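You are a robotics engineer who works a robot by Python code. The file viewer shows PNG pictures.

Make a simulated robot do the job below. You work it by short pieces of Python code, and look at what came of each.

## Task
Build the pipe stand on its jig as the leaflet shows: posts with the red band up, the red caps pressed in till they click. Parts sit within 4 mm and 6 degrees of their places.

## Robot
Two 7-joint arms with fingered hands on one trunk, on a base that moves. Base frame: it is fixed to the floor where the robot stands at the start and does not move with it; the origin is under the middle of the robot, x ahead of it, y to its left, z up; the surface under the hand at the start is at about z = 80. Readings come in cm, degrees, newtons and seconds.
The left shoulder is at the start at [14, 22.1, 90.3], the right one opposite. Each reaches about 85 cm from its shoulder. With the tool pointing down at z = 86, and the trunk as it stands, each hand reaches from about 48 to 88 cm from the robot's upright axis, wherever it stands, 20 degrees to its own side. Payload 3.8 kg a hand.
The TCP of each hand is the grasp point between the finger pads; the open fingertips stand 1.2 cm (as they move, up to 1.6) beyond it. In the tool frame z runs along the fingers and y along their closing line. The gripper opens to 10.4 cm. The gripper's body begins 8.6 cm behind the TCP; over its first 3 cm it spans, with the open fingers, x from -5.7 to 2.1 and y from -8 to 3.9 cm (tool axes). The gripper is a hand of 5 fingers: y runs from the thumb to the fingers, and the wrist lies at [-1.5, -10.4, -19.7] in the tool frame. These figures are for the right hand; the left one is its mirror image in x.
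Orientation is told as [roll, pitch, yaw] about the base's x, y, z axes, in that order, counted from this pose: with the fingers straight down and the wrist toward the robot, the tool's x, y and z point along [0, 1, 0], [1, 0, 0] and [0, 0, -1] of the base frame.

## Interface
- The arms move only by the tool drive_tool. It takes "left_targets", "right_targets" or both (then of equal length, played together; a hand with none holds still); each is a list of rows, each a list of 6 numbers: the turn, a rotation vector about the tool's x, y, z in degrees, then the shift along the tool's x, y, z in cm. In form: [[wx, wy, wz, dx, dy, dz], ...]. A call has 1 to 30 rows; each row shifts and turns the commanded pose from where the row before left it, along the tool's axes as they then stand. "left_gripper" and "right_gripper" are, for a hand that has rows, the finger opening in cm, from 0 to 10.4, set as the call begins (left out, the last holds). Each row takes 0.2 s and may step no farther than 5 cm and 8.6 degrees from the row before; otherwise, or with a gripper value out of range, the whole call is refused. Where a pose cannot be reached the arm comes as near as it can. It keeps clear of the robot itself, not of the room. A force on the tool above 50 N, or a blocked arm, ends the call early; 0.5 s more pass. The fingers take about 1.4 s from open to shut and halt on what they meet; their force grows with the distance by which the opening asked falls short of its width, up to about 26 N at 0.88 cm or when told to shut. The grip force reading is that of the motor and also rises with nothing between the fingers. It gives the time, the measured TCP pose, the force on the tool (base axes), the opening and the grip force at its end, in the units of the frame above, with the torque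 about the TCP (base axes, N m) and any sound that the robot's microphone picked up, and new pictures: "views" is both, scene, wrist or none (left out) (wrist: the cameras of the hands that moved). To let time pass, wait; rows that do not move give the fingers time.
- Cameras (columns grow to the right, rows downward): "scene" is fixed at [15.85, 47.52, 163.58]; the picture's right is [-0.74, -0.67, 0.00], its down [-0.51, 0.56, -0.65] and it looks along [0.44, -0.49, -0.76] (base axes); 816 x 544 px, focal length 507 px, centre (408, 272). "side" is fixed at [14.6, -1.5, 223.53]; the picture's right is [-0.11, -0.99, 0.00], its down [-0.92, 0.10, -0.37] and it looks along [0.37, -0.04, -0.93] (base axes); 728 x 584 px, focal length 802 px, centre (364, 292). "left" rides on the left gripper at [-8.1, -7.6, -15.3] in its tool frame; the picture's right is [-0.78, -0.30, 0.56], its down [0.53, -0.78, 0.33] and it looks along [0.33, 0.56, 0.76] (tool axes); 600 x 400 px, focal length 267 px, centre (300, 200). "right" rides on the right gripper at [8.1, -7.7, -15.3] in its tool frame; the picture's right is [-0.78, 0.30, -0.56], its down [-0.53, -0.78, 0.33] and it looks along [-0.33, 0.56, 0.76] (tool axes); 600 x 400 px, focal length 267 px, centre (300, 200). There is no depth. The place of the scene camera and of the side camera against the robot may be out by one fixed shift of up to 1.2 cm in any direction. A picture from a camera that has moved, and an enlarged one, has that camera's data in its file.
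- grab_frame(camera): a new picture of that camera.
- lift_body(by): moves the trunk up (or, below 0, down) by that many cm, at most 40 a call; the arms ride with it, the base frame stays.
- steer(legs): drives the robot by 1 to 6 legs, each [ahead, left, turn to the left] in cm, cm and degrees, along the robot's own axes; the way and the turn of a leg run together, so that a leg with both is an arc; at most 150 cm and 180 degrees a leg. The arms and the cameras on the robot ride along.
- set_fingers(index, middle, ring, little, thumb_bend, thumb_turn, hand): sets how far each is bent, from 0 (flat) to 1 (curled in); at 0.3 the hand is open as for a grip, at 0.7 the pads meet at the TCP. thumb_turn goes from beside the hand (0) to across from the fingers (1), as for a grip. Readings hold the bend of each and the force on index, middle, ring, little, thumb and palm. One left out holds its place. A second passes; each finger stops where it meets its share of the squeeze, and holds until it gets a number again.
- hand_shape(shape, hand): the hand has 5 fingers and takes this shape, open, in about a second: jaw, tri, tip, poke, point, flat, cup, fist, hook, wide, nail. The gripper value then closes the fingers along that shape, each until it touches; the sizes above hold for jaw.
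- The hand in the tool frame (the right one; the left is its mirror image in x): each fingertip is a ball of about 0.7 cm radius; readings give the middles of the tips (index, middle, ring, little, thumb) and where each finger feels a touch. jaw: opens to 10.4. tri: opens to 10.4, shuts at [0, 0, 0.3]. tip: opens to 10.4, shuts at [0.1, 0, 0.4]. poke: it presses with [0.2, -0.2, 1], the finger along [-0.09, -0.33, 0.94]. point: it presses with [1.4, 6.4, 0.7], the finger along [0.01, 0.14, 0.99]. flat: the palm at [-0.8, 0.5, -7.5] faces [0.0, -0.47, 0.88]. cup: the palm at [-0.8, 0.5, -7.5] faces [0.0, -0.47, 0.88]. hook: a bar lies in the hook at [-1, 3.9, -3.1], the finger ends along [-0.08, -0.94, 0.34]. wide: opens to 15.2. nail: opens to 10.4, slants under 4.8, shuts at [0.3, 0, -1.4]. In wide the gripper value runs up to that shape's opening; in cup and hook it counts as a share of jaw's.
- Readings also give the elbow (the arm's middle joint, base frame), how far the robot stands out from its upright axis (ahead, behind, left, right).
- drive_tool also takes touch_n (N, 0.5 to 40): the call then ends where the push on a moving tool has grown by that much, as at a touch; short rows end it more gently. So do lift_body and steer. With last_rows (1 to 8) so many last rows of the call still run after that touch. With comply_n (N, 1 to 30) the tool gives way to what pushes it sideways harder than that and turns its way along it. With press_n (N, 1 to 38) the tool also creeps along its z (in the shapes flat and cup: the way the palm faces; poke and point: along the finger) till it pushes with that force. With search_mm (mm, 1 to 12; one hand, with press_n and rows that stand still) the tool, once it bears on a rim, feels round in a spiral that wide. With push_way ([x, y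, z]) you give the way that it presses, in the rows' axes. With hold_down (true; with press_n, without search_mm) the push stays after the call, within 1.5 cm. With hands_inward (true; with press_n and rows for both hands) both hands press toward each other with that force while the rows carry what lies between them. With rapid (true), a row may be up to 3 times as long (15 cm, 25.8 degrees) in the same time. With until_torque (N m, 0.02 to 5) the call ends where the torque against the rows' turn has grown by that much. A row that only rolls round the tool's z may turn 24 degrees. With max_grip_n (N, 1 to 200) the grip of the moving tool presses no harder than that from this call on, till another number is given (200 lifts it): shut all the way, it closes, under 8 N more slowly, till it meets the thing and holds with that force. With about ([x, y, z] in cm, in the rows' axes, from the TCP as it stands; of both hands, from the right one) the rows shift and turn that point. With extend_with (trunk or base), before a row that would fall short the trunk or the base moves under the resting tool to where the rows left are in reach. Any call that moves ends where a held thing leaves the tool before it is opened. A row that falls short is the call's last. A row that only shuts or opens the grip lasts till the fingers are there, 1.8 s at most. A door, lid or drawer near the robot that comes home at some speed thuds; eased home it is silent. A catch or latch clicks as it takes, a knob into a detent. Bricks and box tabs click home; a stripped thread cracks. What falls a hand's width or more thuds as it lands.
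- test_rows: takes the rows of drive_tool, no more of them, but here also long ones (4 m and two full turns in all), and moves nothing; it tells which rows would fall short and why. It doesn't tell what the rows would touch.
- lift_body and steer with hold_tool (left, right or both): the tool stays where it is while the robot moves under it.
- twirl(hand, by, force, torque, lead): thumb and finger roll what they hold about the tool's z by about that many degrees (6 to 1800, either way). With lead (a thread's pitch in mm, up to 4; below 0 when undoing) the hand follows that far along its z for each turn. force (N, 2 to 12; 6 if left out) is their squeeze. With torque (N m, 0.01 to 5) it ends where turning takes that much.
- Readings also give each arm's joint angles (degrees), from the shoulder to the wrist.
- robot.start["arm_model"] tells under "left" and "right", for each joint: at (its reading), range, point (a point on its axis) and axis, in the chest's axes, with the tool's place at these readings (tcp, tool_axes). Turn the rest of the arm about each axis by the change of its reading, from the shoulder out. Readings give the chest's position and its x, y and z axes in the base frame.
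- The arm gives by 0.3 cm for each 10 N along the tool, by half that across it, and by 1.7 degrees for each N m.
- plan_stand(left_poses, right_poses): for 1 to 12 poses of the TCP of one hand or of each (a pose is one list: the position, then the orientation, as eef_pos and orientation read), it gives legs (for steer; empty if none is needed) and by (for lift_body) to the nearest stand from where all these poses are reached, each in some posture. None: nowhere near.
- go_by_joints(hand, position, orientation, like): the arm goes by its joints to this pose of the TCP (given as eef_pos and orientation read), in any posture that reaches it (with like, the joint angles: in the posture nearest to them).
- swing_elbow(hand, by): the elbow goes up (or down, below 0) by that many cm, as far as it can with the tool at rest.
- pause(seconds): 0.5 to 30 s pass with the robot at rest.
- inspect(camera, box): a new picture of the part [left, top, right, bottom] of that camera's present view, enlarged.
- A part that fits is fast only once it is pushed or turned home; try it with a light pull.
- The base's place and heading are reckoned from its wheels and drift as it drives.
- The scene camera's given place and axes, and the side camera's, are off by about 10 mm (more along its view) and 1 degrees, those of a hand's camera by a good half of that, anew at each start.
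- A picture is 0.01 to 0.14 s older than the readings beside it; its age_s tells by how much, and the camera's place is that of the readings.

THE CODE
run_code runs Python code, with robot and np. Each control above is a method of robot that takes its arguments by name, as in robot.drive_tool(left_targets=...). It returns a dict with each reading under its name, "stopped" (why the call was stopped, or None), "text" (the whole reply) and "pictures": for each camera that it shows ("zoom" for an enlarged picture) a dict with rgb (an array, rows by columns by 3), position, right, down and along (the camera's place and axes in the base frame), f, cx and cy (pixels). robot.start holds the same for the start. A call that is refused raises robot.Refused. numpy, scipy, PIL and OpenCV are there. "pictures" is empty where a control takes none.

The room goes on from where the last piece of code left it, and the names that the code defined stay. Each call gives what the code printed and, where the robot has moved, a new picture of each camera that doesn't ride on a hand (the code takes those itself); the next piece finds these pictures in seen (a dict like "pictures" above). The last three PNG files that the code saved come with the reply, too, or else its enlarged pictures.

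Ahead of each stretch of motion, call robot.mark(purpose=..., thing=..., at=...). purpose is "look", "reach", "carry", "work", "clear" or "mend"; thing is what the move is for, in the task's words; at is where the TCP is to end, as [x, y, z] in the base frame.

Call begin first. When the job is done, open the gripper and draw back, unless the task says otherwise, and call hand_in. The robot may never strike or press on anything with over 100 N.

Request:
begin()

```text
The code runs in /workdir/runs/start0.
t: 0.0
left_eef_pos: [60.24, 7.78, 107.05]
left_orientation: [0.0, 0.1, 0.0]
left_wrist_force: [0.0, 0.3, -0.2]
left_ft_torque: [0.0, -0.01, -0.01]
left_width: 10.36
left_grasp_force: 0.0
left_shape: jaw
left_bend: [0.3, 0.3, 0.3, 0.3, 0.3, 0.97]
left_finger forces: [0.1, 0.0, 0.0, 0.0, 0.1, 0.0]
left_fingertips: [[-0.65, 5.79, 0.29], [1.04, 5.85, 0.4], [2.78, 5.93, 0.04], [4.24, 5.7, -1.92], [-0.03, -5.92, 0.18]]
left_joint angles: [140.4, 19.3, -54.4, 75.5, 67.4, -115.2, 46.9]
left_elbow: [39.29, 29.74, 103.01]
right_eef_pos: [41.27, -26.0, 104.92]
right_orientation: [0.0, 0.1, -0.1]
right_wrist_force: [-0.4, 0.1, 0.0]
right_ft_torque: [0.0, 0.01, 0.0]
right_width: 10.35
right_grasp_force: 0.0
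right_shape: jaw
right_bend: [0.3, 0.3, 0.3, 0.3, 0.3, 0.97]
right_finger forces: [0.0, 0.0, 0.1, 0.0, 0.1, 0.1]
right_fingertips: [[0.65, 5.78, 0.33], [-0.99, 5.91, 0.35], [-2.78, 5.86, 0.03], [-4.25, 5.69, -1.91], [0.04, -5.89, 0.14]]
right_joint angles: [45.1, 119.2, 39.4, 114.7, 121.9, -92.8, 40.3]
right_elbow: [11.33, -46.72, 106.1]
trunk travel left (down, up): [-2.5, 43.1]
robot x, y, heading: [-0.04, 0.2, 0.0]
stands out: [67.8, 31.6, 37.5, 54.6]
chest position: [10.52, -0.06, 92.1]
chest axes: [[0.8861, 0.0, -0.4635], [0.0, 1.0, 0.0001], [0.4635, 0.0, 0.8861]]
at 0 s; pictures: scene, side
```

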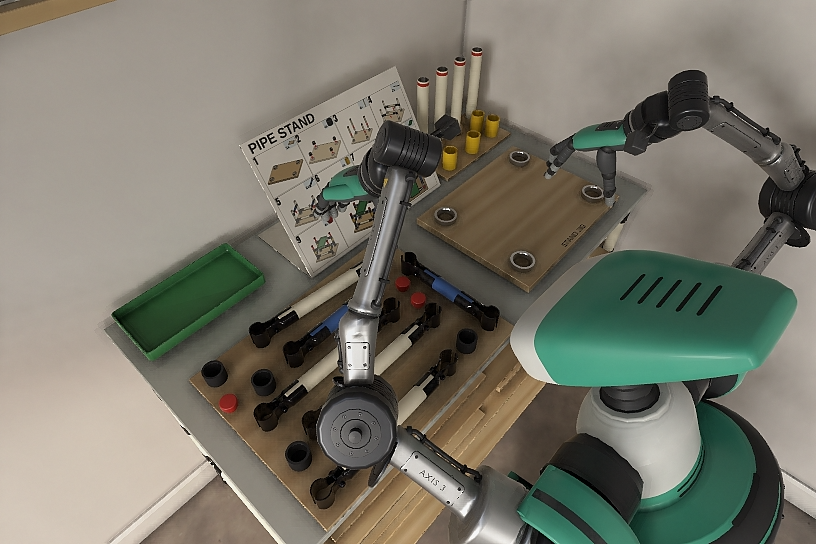

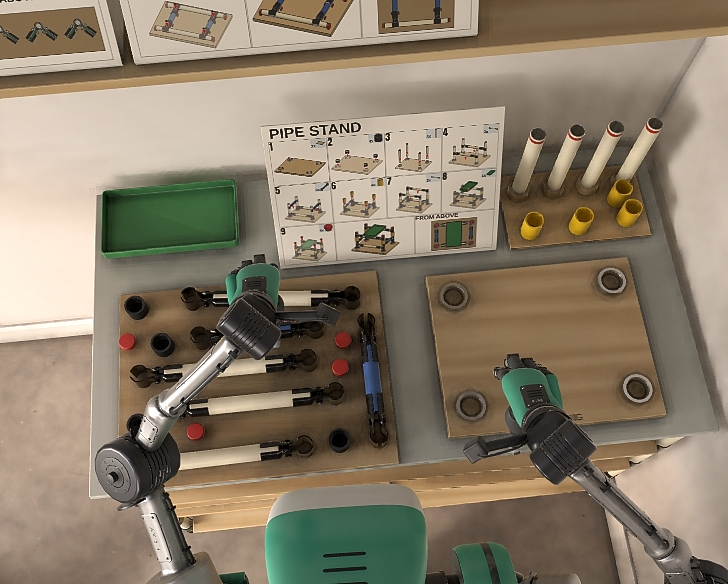

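```python
from PIL import Image
import numpy as np
def save(p,name,scale=1):
    im=Image.fromarray(np.asarray(p['rgb']).astype(np.uint8))
    if scale!=1: im=im.resize((int(im.width*scale),int(im.height*scale)),Image.LANCZOS)
    im.save(name)
r=robot.inspect(camera='side',box=[255,100,515,275])
print(r['text']); print(r['pictures']['zoom']['rgb'].shape)
save(r['pictures']['zoom'],'a.png')
r=robot.inspect(camera='side',box=[0,0,490,100])
save(r['pictures']['zoom'],'b.png')
print(robot.start.keys())
print(robot.start['arm_model'])
```

```text
2.80 times; it has an f, cx and cy of its own
(584, 728, 3)
dict_keys(['stopped', 'text', 't', 'left_eef_pos', 'left_orientation', 'left_wrist_force', 'left_ft_torque', 'left_width', 'left_grasp_force', 'left_shape', 'left_bend', 'left_finger forces', 'left_fingertips', 'left_joint angles', 'left_elbow', 'right_eef_pos', 'right_orientation', 'right_wrist_force', 'right_ft_torque', 'right_width', 'right_grasp_force', 'right_shape', 'right_bend', 'right_finger forces', 'right_fingertips', 'right_joint angles', 'right_elbow', 'trunk travel left (down, up)', 'robot x, y, heading', 'stands out', 'chest position', 'chest axes', 'pictures', 'arm_model'])
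{'left': {'at': [140.4, 19.28, -54.41, 75.53, 67.35, -115.17, 46.9], 'range': [[-66.0, 170.0], [-23.0, 147.0], [-147.0, 147.0], [2.0, 144.0], [-164.0, 164.0], [-115.0, 115.0], [-172.0, 172.0]], 'point': [[3.96, 15.21, 0.01], [3.96, 22.12, 0.01], [9.23, 25.01, 6.38], [20.7, 29.49, 22.96], [21.38, 24.07, 32.4], [18.74, 9.33, 48.93], [23.71, 9.34, 46.57]], 'axis': [[0.0, -1.0, 0.0], [-0.7708, 0.0001, 0.6371], [-0.6014, -0.3303, -0.7275], [0.7492, -0.5494, -0.3699], [0.1185, 0.6607, -0.7413], [-0.3129, -0.6837, -0.6593], [-0.9033, -0.0004, 0.429]], 'slides': [False, False, False, False, False, False, False], 'tcp': [37.13, 7.84, 36.29], 'tool_axes': [[-0.0005, 1.0, -0.0003], [0.8862, 0.0006, 0.4632], [0.4632, 0.0, -0.8862]]}, 'right': {'at': [45.11, 119.16, 39.39, 114.71, 121.92, -92.76, 40.3], 'range': [[-66.0, 170.0], [-23.0, 147.0], [-147.0, 147.0], [2.0, 144.0], [-164.0, 164.0], [-115.0, 115.0], [-172.0, 172.0]], 'point': [[3.96, -15.2, 0.01], [3.96, -22.1, 0.01], [0.93, -29.76, 3.02], [-5.68, -46.69, 12.83], [-3.45, -41.88, 22.35], [2.86, -27.47, 38.17], [7.83, -27.47, 35.81]], 'axis': [[0.0, -1.0, 0.0], [-0.7055, 0.0, -0.7087], [-0.3453, -0.8732, 0.3438], [-0.926, 0.3765, 0.0264], [0.2829, 0.646, 0.709], [0.2775, -0.7627, 0.5842], [0.9035, 0.0004, -0.4286]], 'slides': [False, False, False, False, False, False, False], 'tcp': [21.26, -25.96, 25.53], 'tool_axes': [[-0.0003, 1.0, 0.0002], [0.8861, 0.0002, 0.4636], [0.4636, 0.0003, -0.8861]]}}
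at 0 s; pictures: a.png, b.png
```

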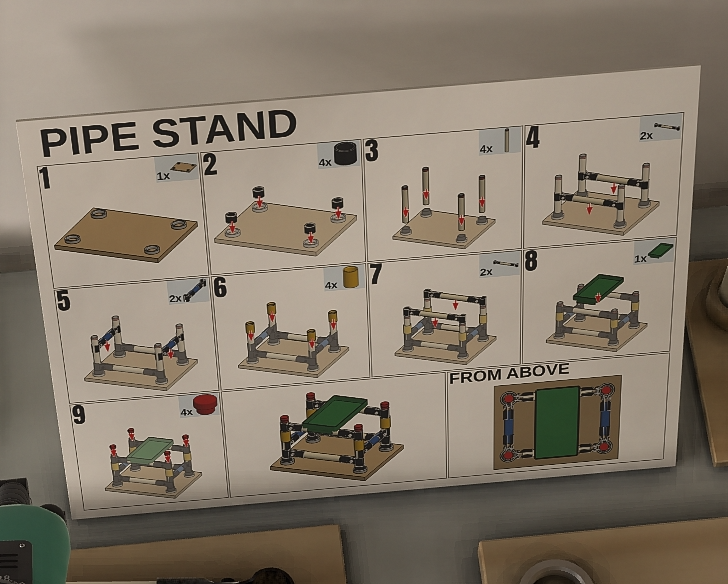

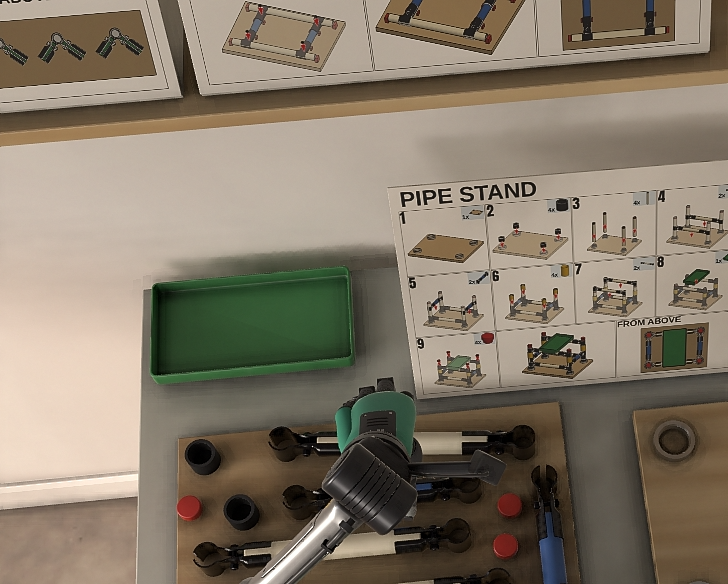

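```python
for n,b in zip('abc',[[265,130,385,225],[380,120,505,220],[275,205,400,275]]):
    r=robot.inspect(camera='side',box=b)
    save(r['pictures']['zoom'],n+'.png',1.5)
```

```text
at 0 s; pictures: a.png, b.png, c.png
```

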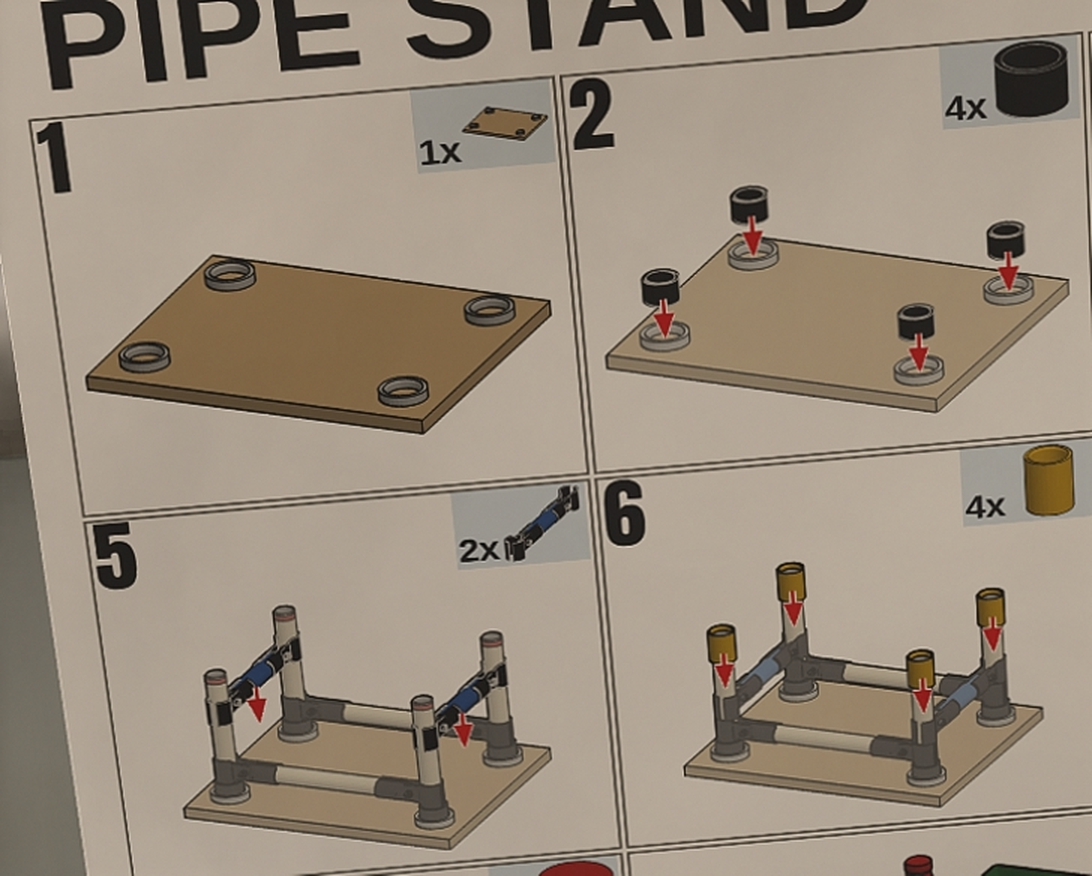

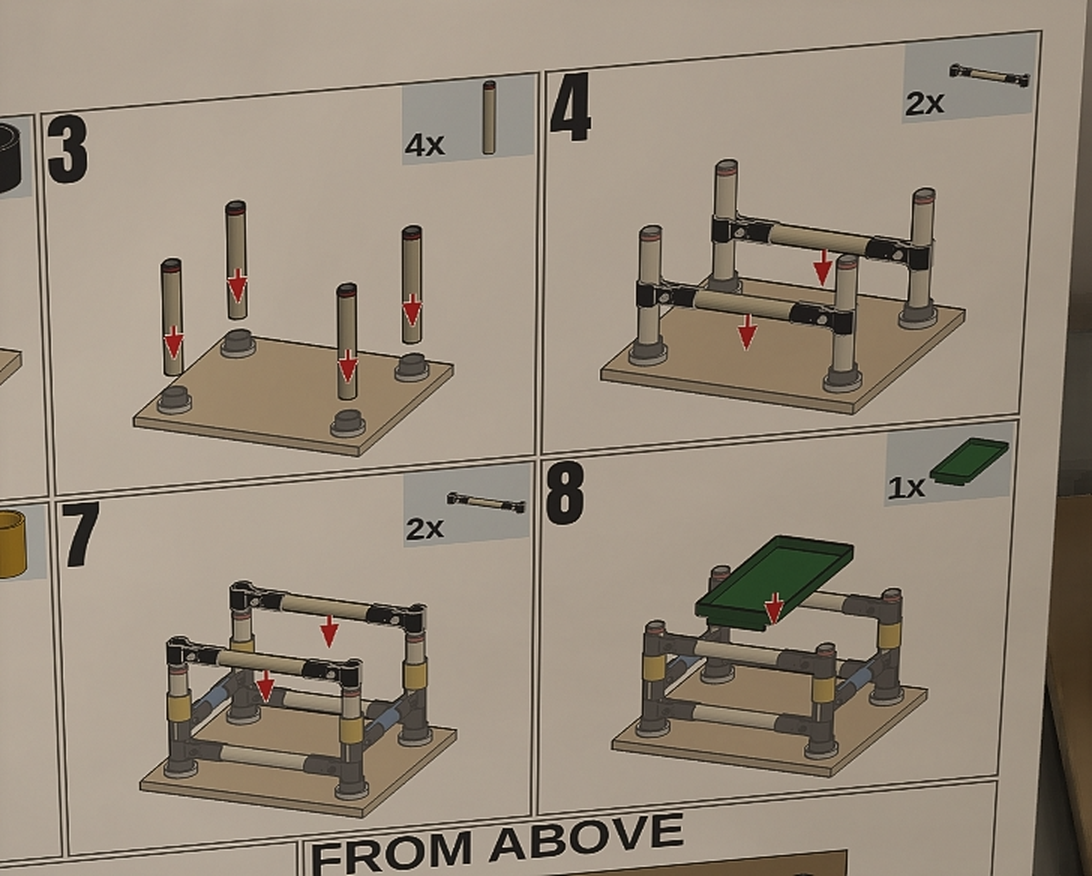

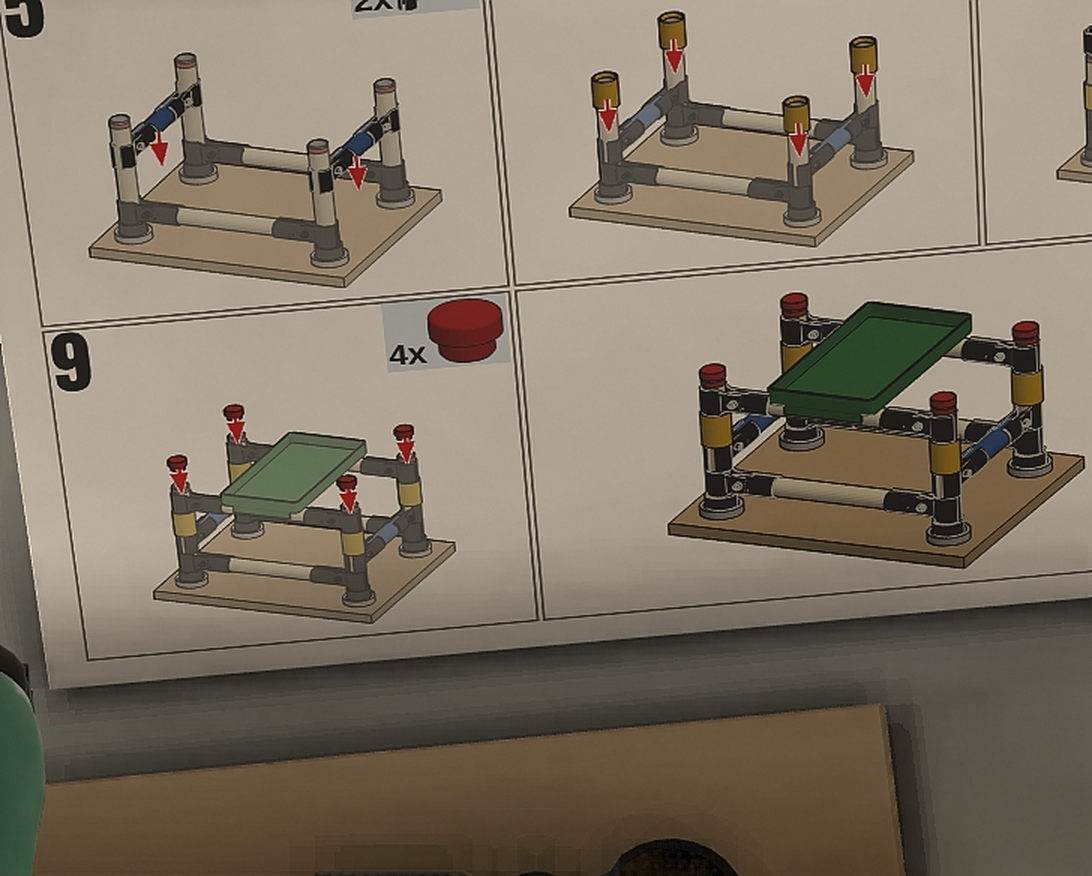

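```python
for n,c,b in zip('abc',['side']*3,[[385,190,505,275],[110,260,400,490],[490,105,680,260]]):
    r=robot.inspect(camera=c,box=b)
    save(r['pictures']['zoom'],n+'.png',1.5)
```

```text
at 0 s; pictures: a.png, b.png, c.png
```

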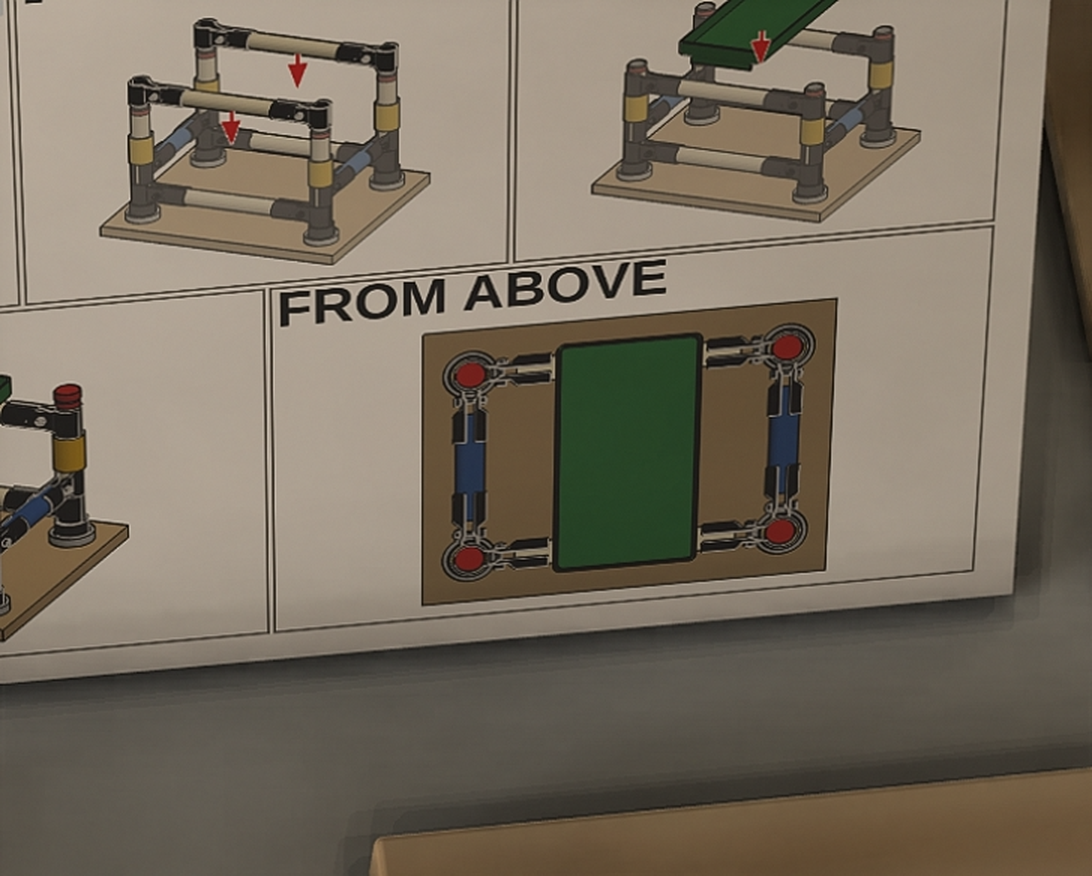

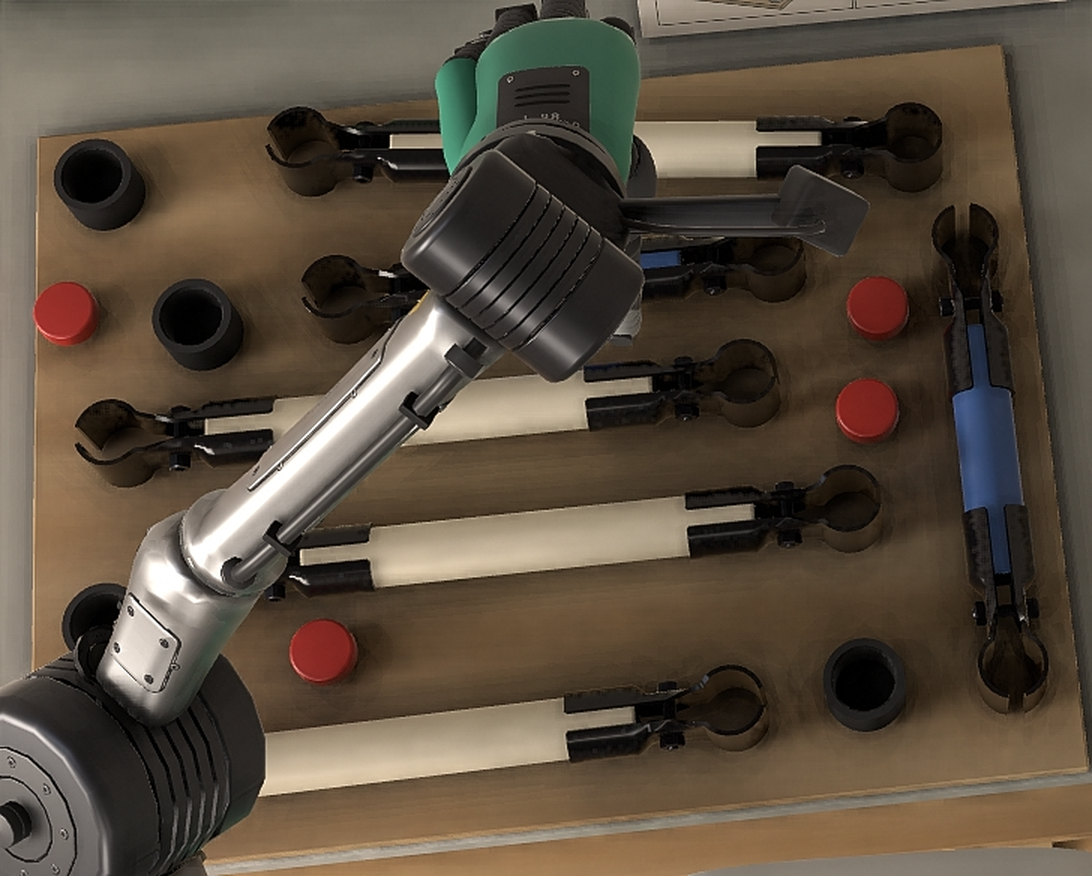

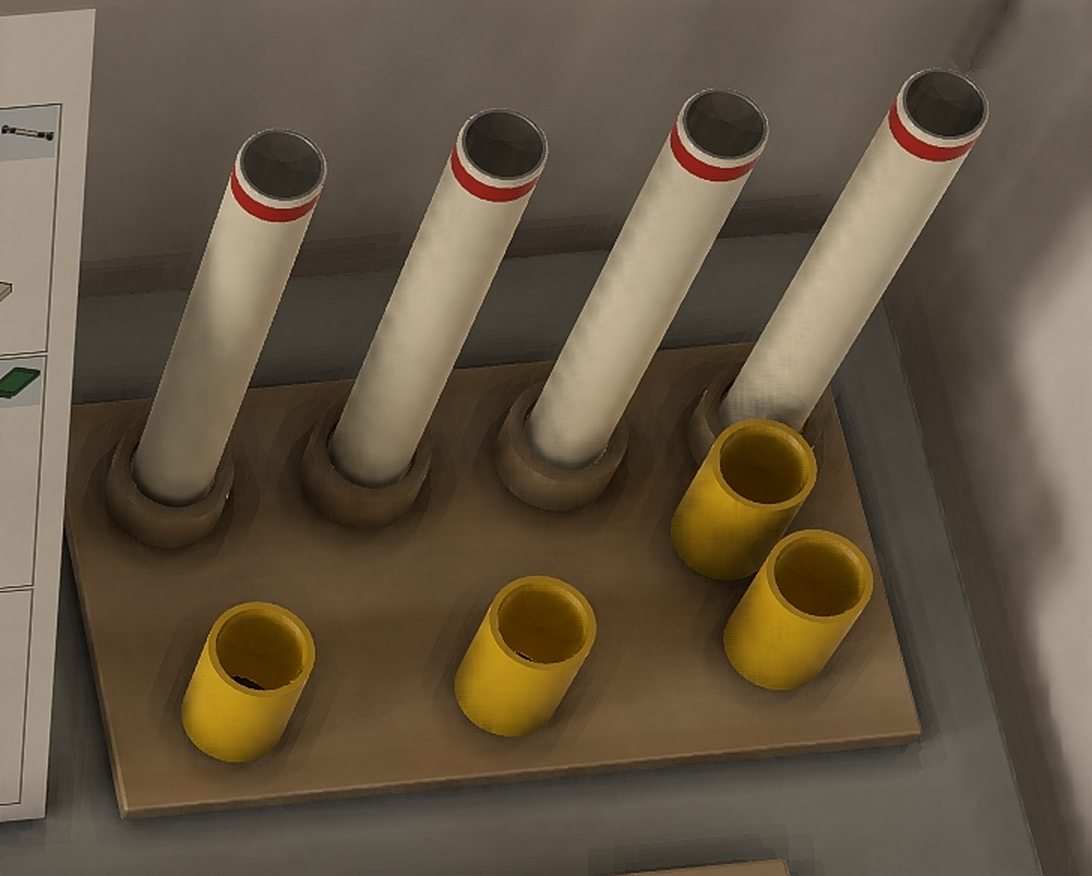

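```python
for n,c,b in zip('abc',['scene']*3,[[180,240,520,520],[400,35,660,300],[95,230,305,380]]):
    r=robot.inspect(camera=c,box=b)
    save(r['pictures']['zoom'],n+'.png',1.5)
```

```text
at 0 s; pictures: a.png, b.png, c.png
```

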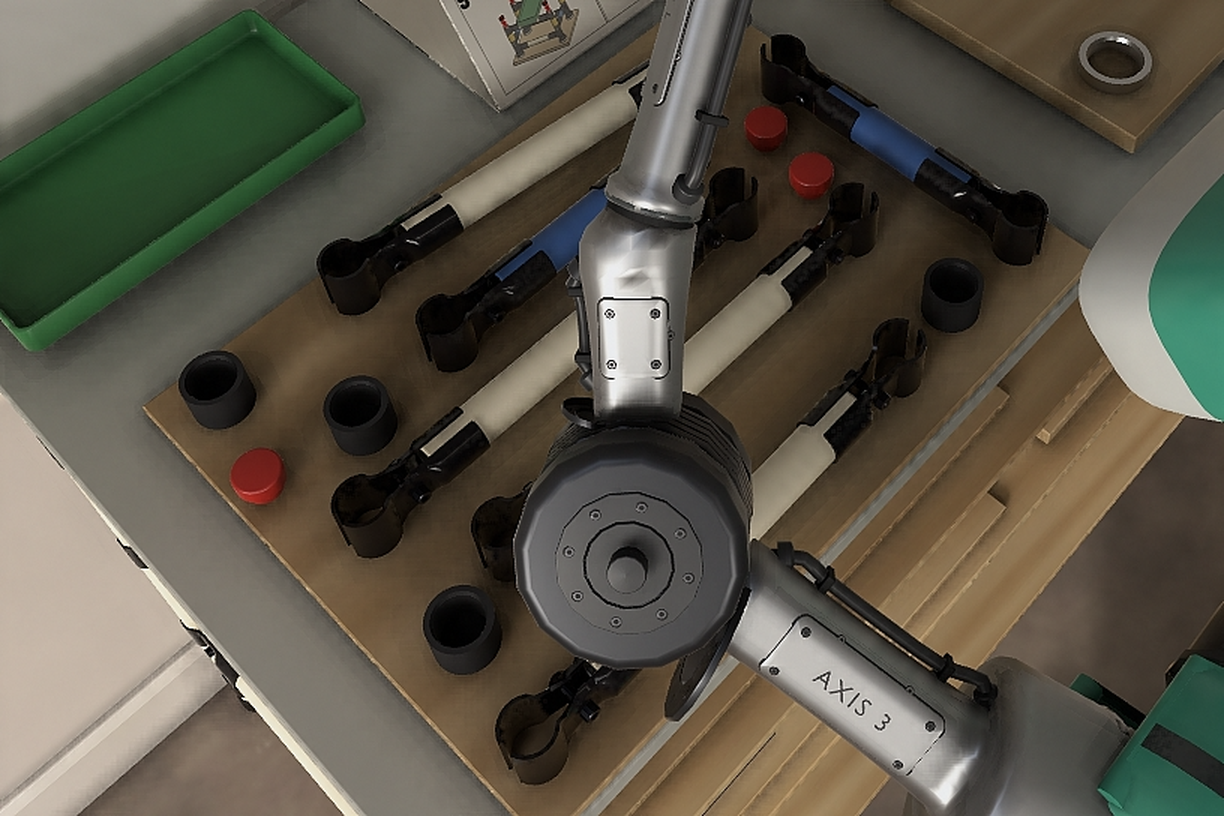

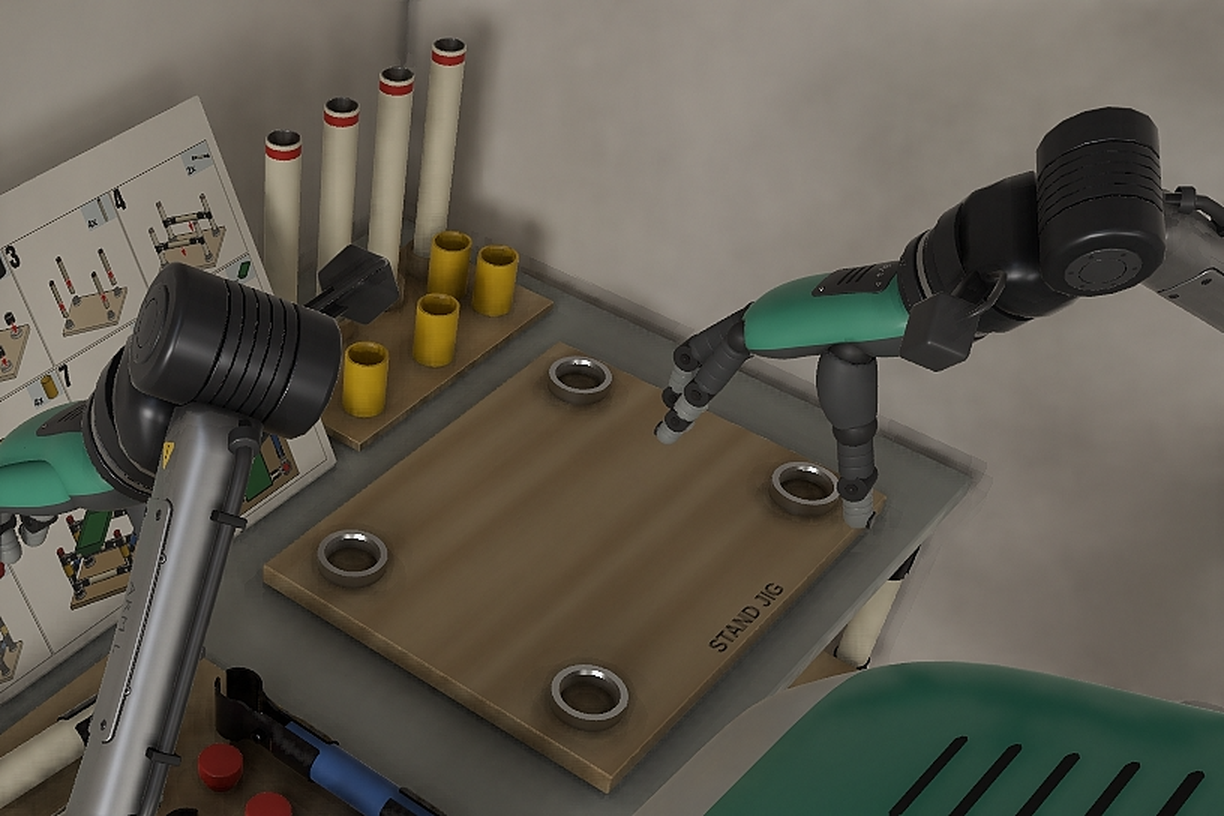

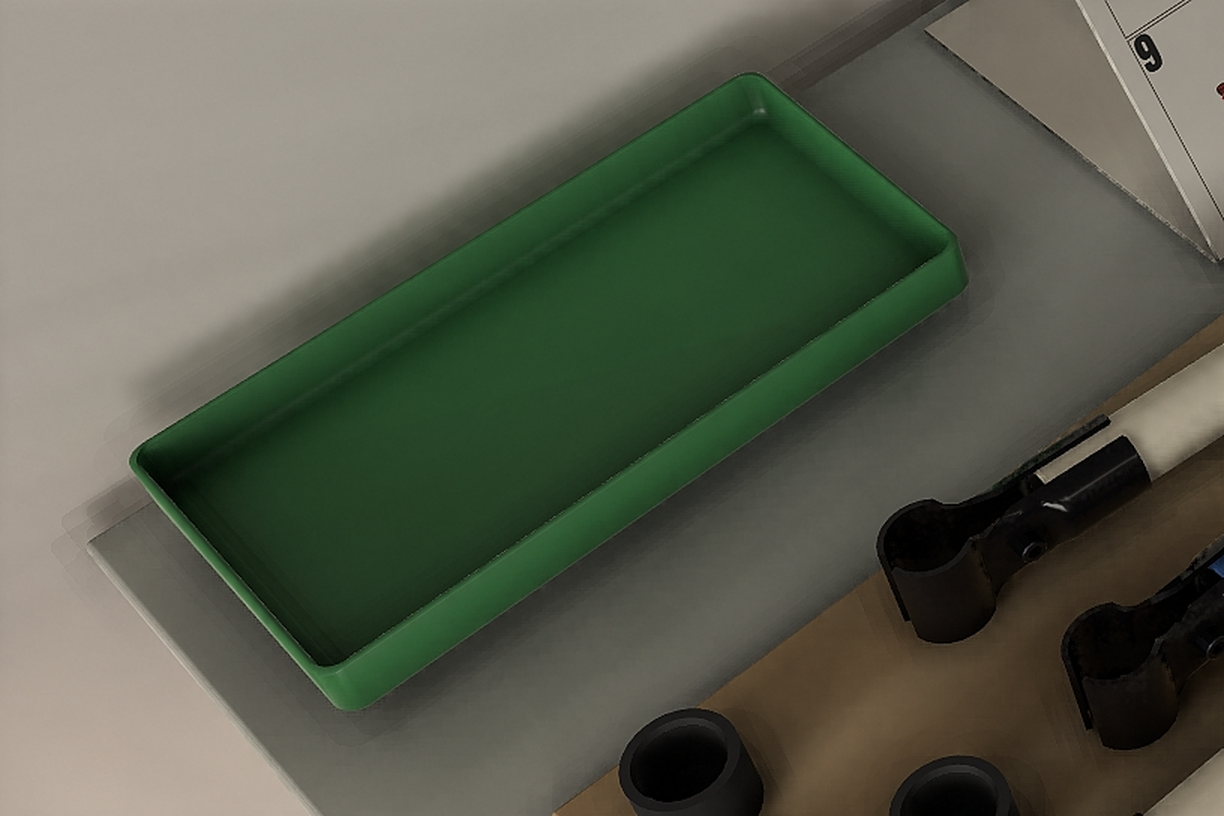

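```python
P0={}
for c in ['scene','side','left','right']:
    r=robot.grab_frame(camera=c)
    P0[c]=r['pictures'][c]
    print(c,{k:v for k,v in P0[c].items() if k!='rgb'})
save(P0['left'],'a.png',2); save(P0['right'],'b.png',2)
print(r.keys())
```

```text
scene {'position': array([ 15.85,  47.52, 163.58]), 'right': array([-0.7432, -0.669 ,  0.    ]), 'down': array([-0.5063,  0.5625, -0.6536]), 'along': array([ 0.4373, -0.4858, -0.7568]), 'f': 506.8, 'cx': 408.0, 'cy': 272.0, 'age_s': 0.035}
side {'position': array([ 14.6 ,  -1.5 , 223.53]), 'right': array([-0.1066, -0.9943,  0.    ]), 'down': array([-0.9238,  0.099 , -0.3698]), 'along': array([ 0.3677, -0.0394, -0.9291]), 'f': 802.3, 'cx': 364.0, 'cy': 292.0, 'age_s': 0.028}
left {'position': array([ 52.55,  -0.32, 122.41]), 'right': array([-0.2965, -0.7763, -0.5564]), 'down': array([-0.7772,  0.5348, -0.3318]), 'along': array([ 0.5551,  0.334 , -0.7618]), 'f': 266.7, 'cx': 300.0, 'cy': 200.0, 'age_s': 0.029}
right {'position': array([ 33.54, -17.89, 120.09]), 'right': array([ 0.2959, -0.7766,  0.5562]), 'down': array([-0.7759, -0.535 , -0.3341]), 'along': array([ 0.5571, -0.3326, -0.7609]), 'f': 266.7, 'cx': 300.0, 'cy': 200.0, 'age_s': 0.048}
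dict_keys(['stopped', 'text', 'taken', 'pictures'])
at 0 s; pictures: a.png, b.png
```

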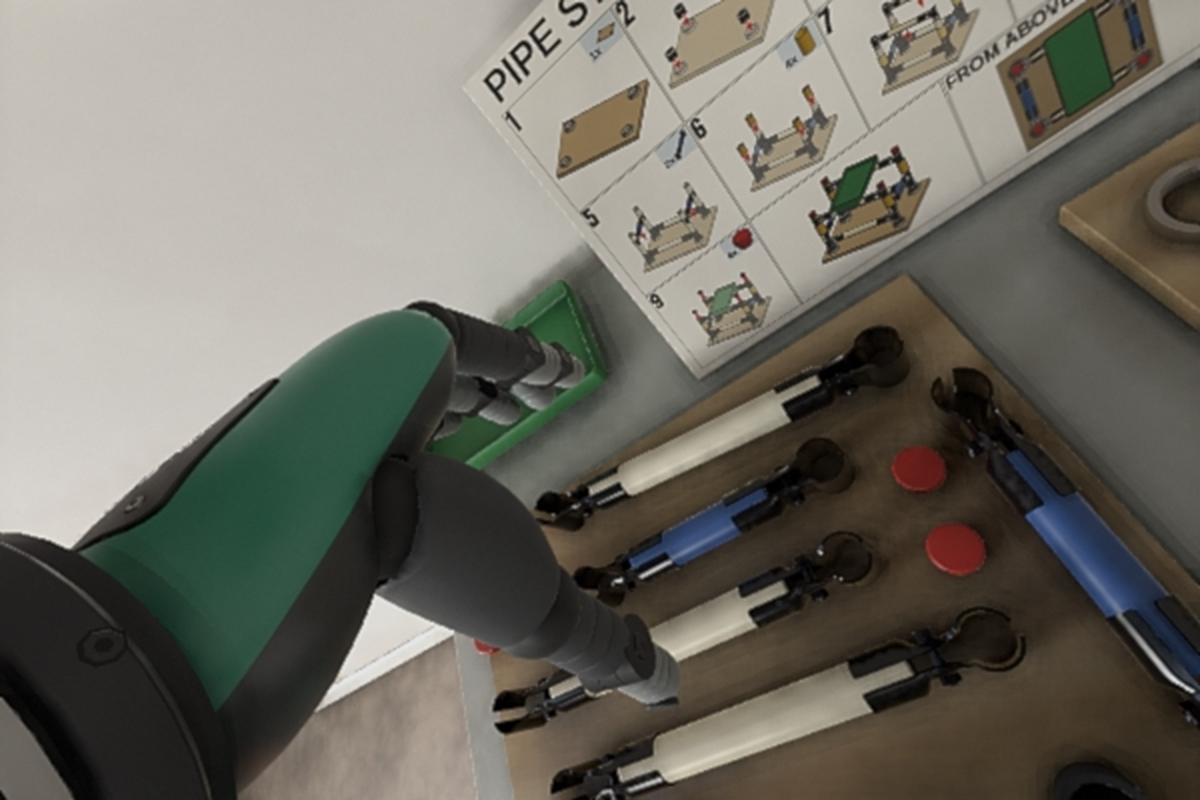

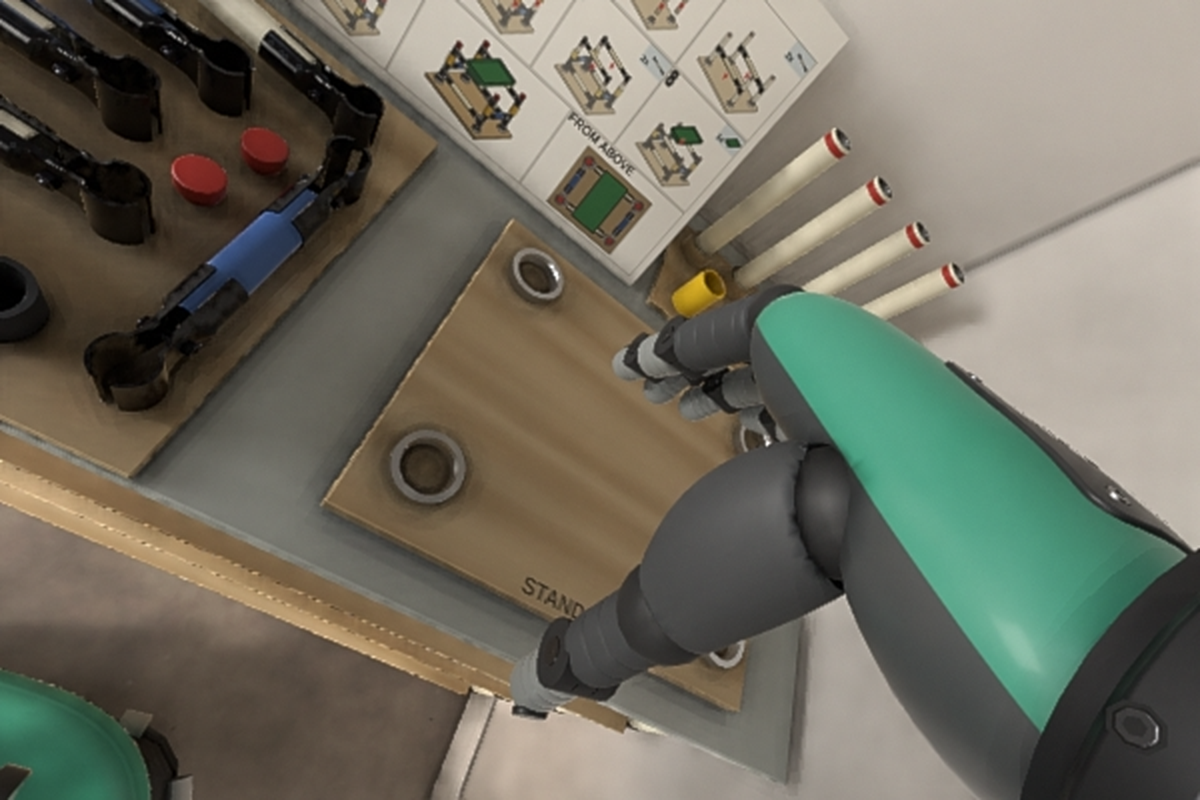

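```python
import cv2, time, pickle
from scipy.spatial.transform import Rotation as Rot
from scipy.optimize import least_squares
SZ={'scene':(816,544),'side':(728,584),'left':(600,400),'right':(600,400)}
F0={'scene':506.8,'side':802.3,'left':266.7,'right':266.7}
def mosaic(cam,box=None,S=6):
    W,H=SZ[cam]
    if box is None: box=[0,0,W,H]
    l,t,r_,b=box
    tw,th=W/S,H/S
    out=np.zeros((int((b-t)*S),int((r_-l)*S),3),np.uint8)
    nx=int(np.ceil((r_-l)/(tw-3))); ny=int(np.ceil((b-t)/(th-3)))
    xs=np.linspace(l,max(l,r_-tw),nx); ys=np.linspace(t,max(t,b-th),ny)
    f=F0[cam]*S; cx=(W/2-l)*S; cy=(H/2-t)*S
    for y in ys:
        for x in xs:
            x0=min(max(x,0),W-tw); y0=min(max(y,0),H-th)
            z=robot.inspect(camera=cam,box=[float(x0),float(y0),float(x0+tw),float(y0+th)])['pictures']['zoom']
            k=f/z['f']
            # pixel centre convention: index i covers [i,i+1)
            M=np.array([[k,0,cx-k*z['cx']+0.5*k-0.5],[0,k,cy-k*z['cy']+0.5*k-0.5]])
            im=np.asarray(z['rgb']).astype(np.uint8)
            w=cv2.warpAffine(im,M,(out.shape[1],out.shape[0]),flags=cv2.INTER_CUBIC,borderMode=cv2.BORDER_REPLICATE)
            m=cv2.warpAffine(np.ones(im.shape[:2],np.uint8),M,(out.shape[1],out.shape[0]),flags=cv2.INTER_NEAREST)
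            out[m>0]=w[m>0]
    p={k:z[k] for k in ['position','right','down','along']}
    p.update(rgb=out,f=f,cx=cx,cy=cy,cam=cam)
    return p
t0=time.time()
z=robot.inspect(camera='side',box=[420,270,420+728/6,270+584/6])['pictures']['zoom']
print({k:v for k,v in z.items() if k!='rgb'},time.time()-t0)
M0={}
M0['side']=mosaic('side',[80,90,728,510]); print(time.time()-t0)
M0['scene']=mosaic('scene',[90,30,660,544]); print(time.time()-t0)
```

```text
{'position': array([ 14.6 ,  -1.5 , 223.53]), 'right': array([-0.1066, -0.9943,  0.    ]), 'down': array([-0.9238,  0.099 , -0.3698]), 'along': array([ 0.3677, -0.0394, -0.9291]), 'f': 4814.9, 'cx': -336.1, 'cy': 132.1, 'age_s': 0.028} 0.9706485271453857
73.31726861000061
147.36246991157532
at 0 s; pictures: 075_zoom.png, 076_zoom.png, 077_zoom.png
```

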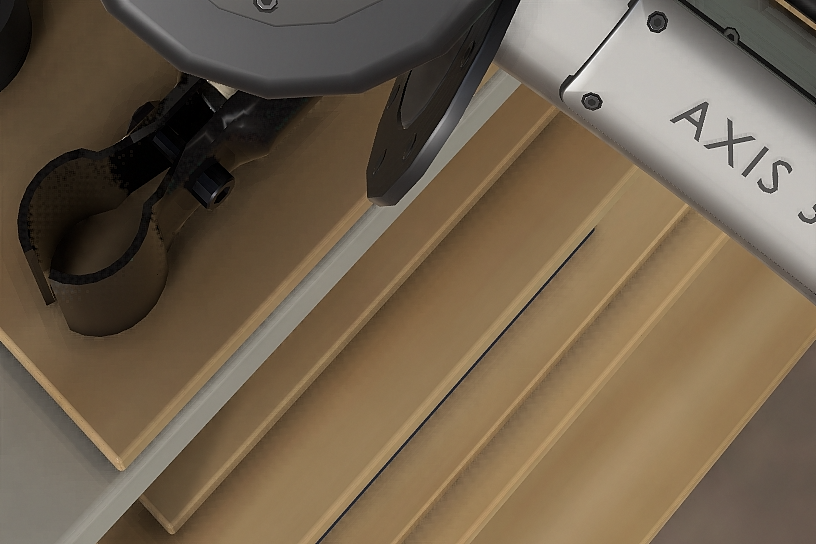

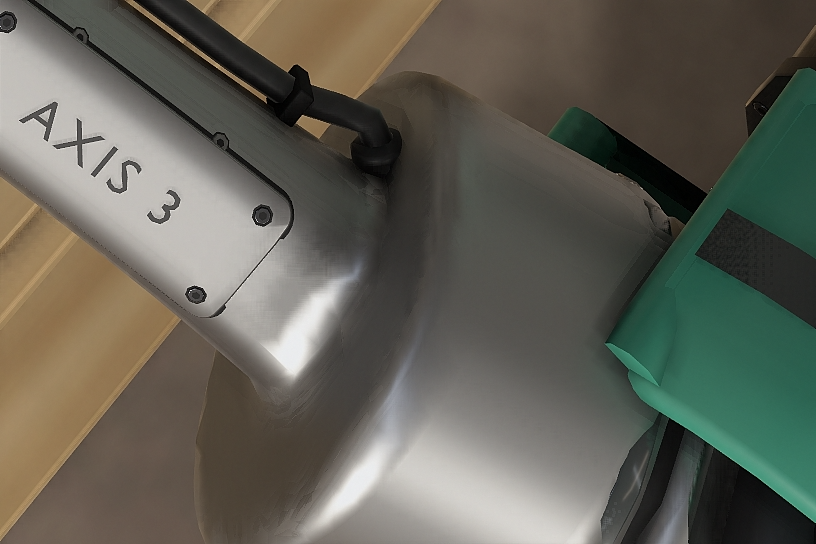

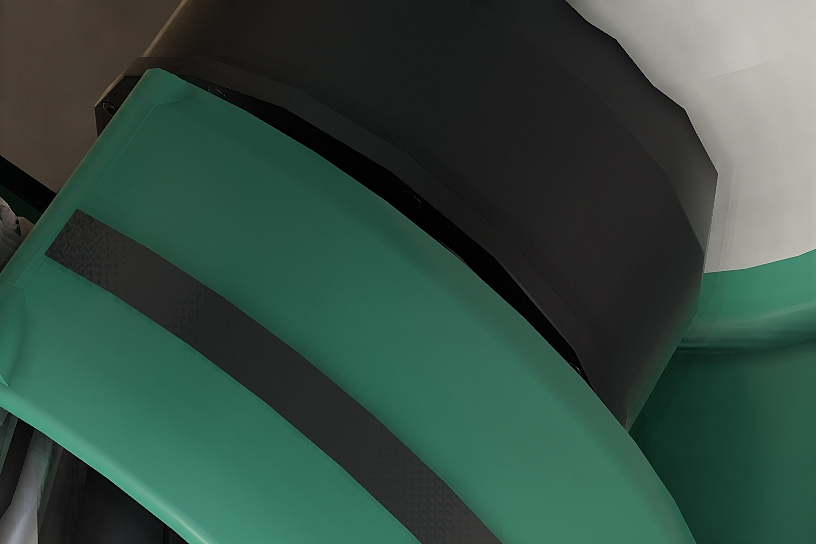

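```python
import os
print(os.getcwd())
M0['left']=mosaic('left',[200,0,600,400],S=4)
M0['right']=mosaic('right',[0,0,500,400],S=4)
pickle.dump(M0,open('M0.pkl','wb'))
def crop(p,box,name,scale=1,grid=0,gamma=1):
    l,t,r_,b=[int(v) for v in box]
    im=p['rgb'][t:b,l:r_].copy()
    if gamma!=1: im=(255*(im/255.)**gamma).astype(np.uint8)
    if scale!=1: im=cv2.resize(im,None,fx=scale,fy=scale,interpolation=cv2.INTER_CUBIC if scale>1 else cv2.INTER_AREA)
    if grid:
        for x in range((l//grid+1)*grid,r_,grid):
            cv2.line(im,(int((x-l)*scale),0),(int((x-l)*scale),8),(255,255,0),1); cv2.putText(im,str(x),(int((x-l)*scale)-15,20),0,0.4,(255,255,0),1)
        for y in range((t//grid+1)*grid,b,grid):
            cv2.line(im,(0,int((y-t)*scale)),(8,int((y-t)*scale)),(255,255,0),1); cv2.putText(im,str(y),(10,int((y-t)*scale)+4),0,0.4,(255,255,0),1)
    Image.fromarray(im).save(name)
for c in M0: print(c,M0[c]['rgb'].shape,M0[c]['f'],M0[c]['cx'],M0[c]['cy'])
crop(M0['left'],[0,0,1600,1600],'a.png',0.75,gamma=0.7)
crop(M0['right'],[0,0,2000,1600],'b.png',0.75,gamma=0.7)
crop(M0['side'],[0,0,3888,2520],'c.png',0.4,gamma=0.7)
```

```text
/workdir/runs/start0
side (2520, 3888, 3) 4813.799999999999 1704.0 1212.0
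scene (3084, 3420, 3) 3040.8 1908.0 1452.0
left (1600, 1600, 3) 1066.8 400.0 800.0
right (1600, 2000, 3) 1066.8 1200.0 800.0
at 0 s; pictures: a.png, b.png, c.png
```

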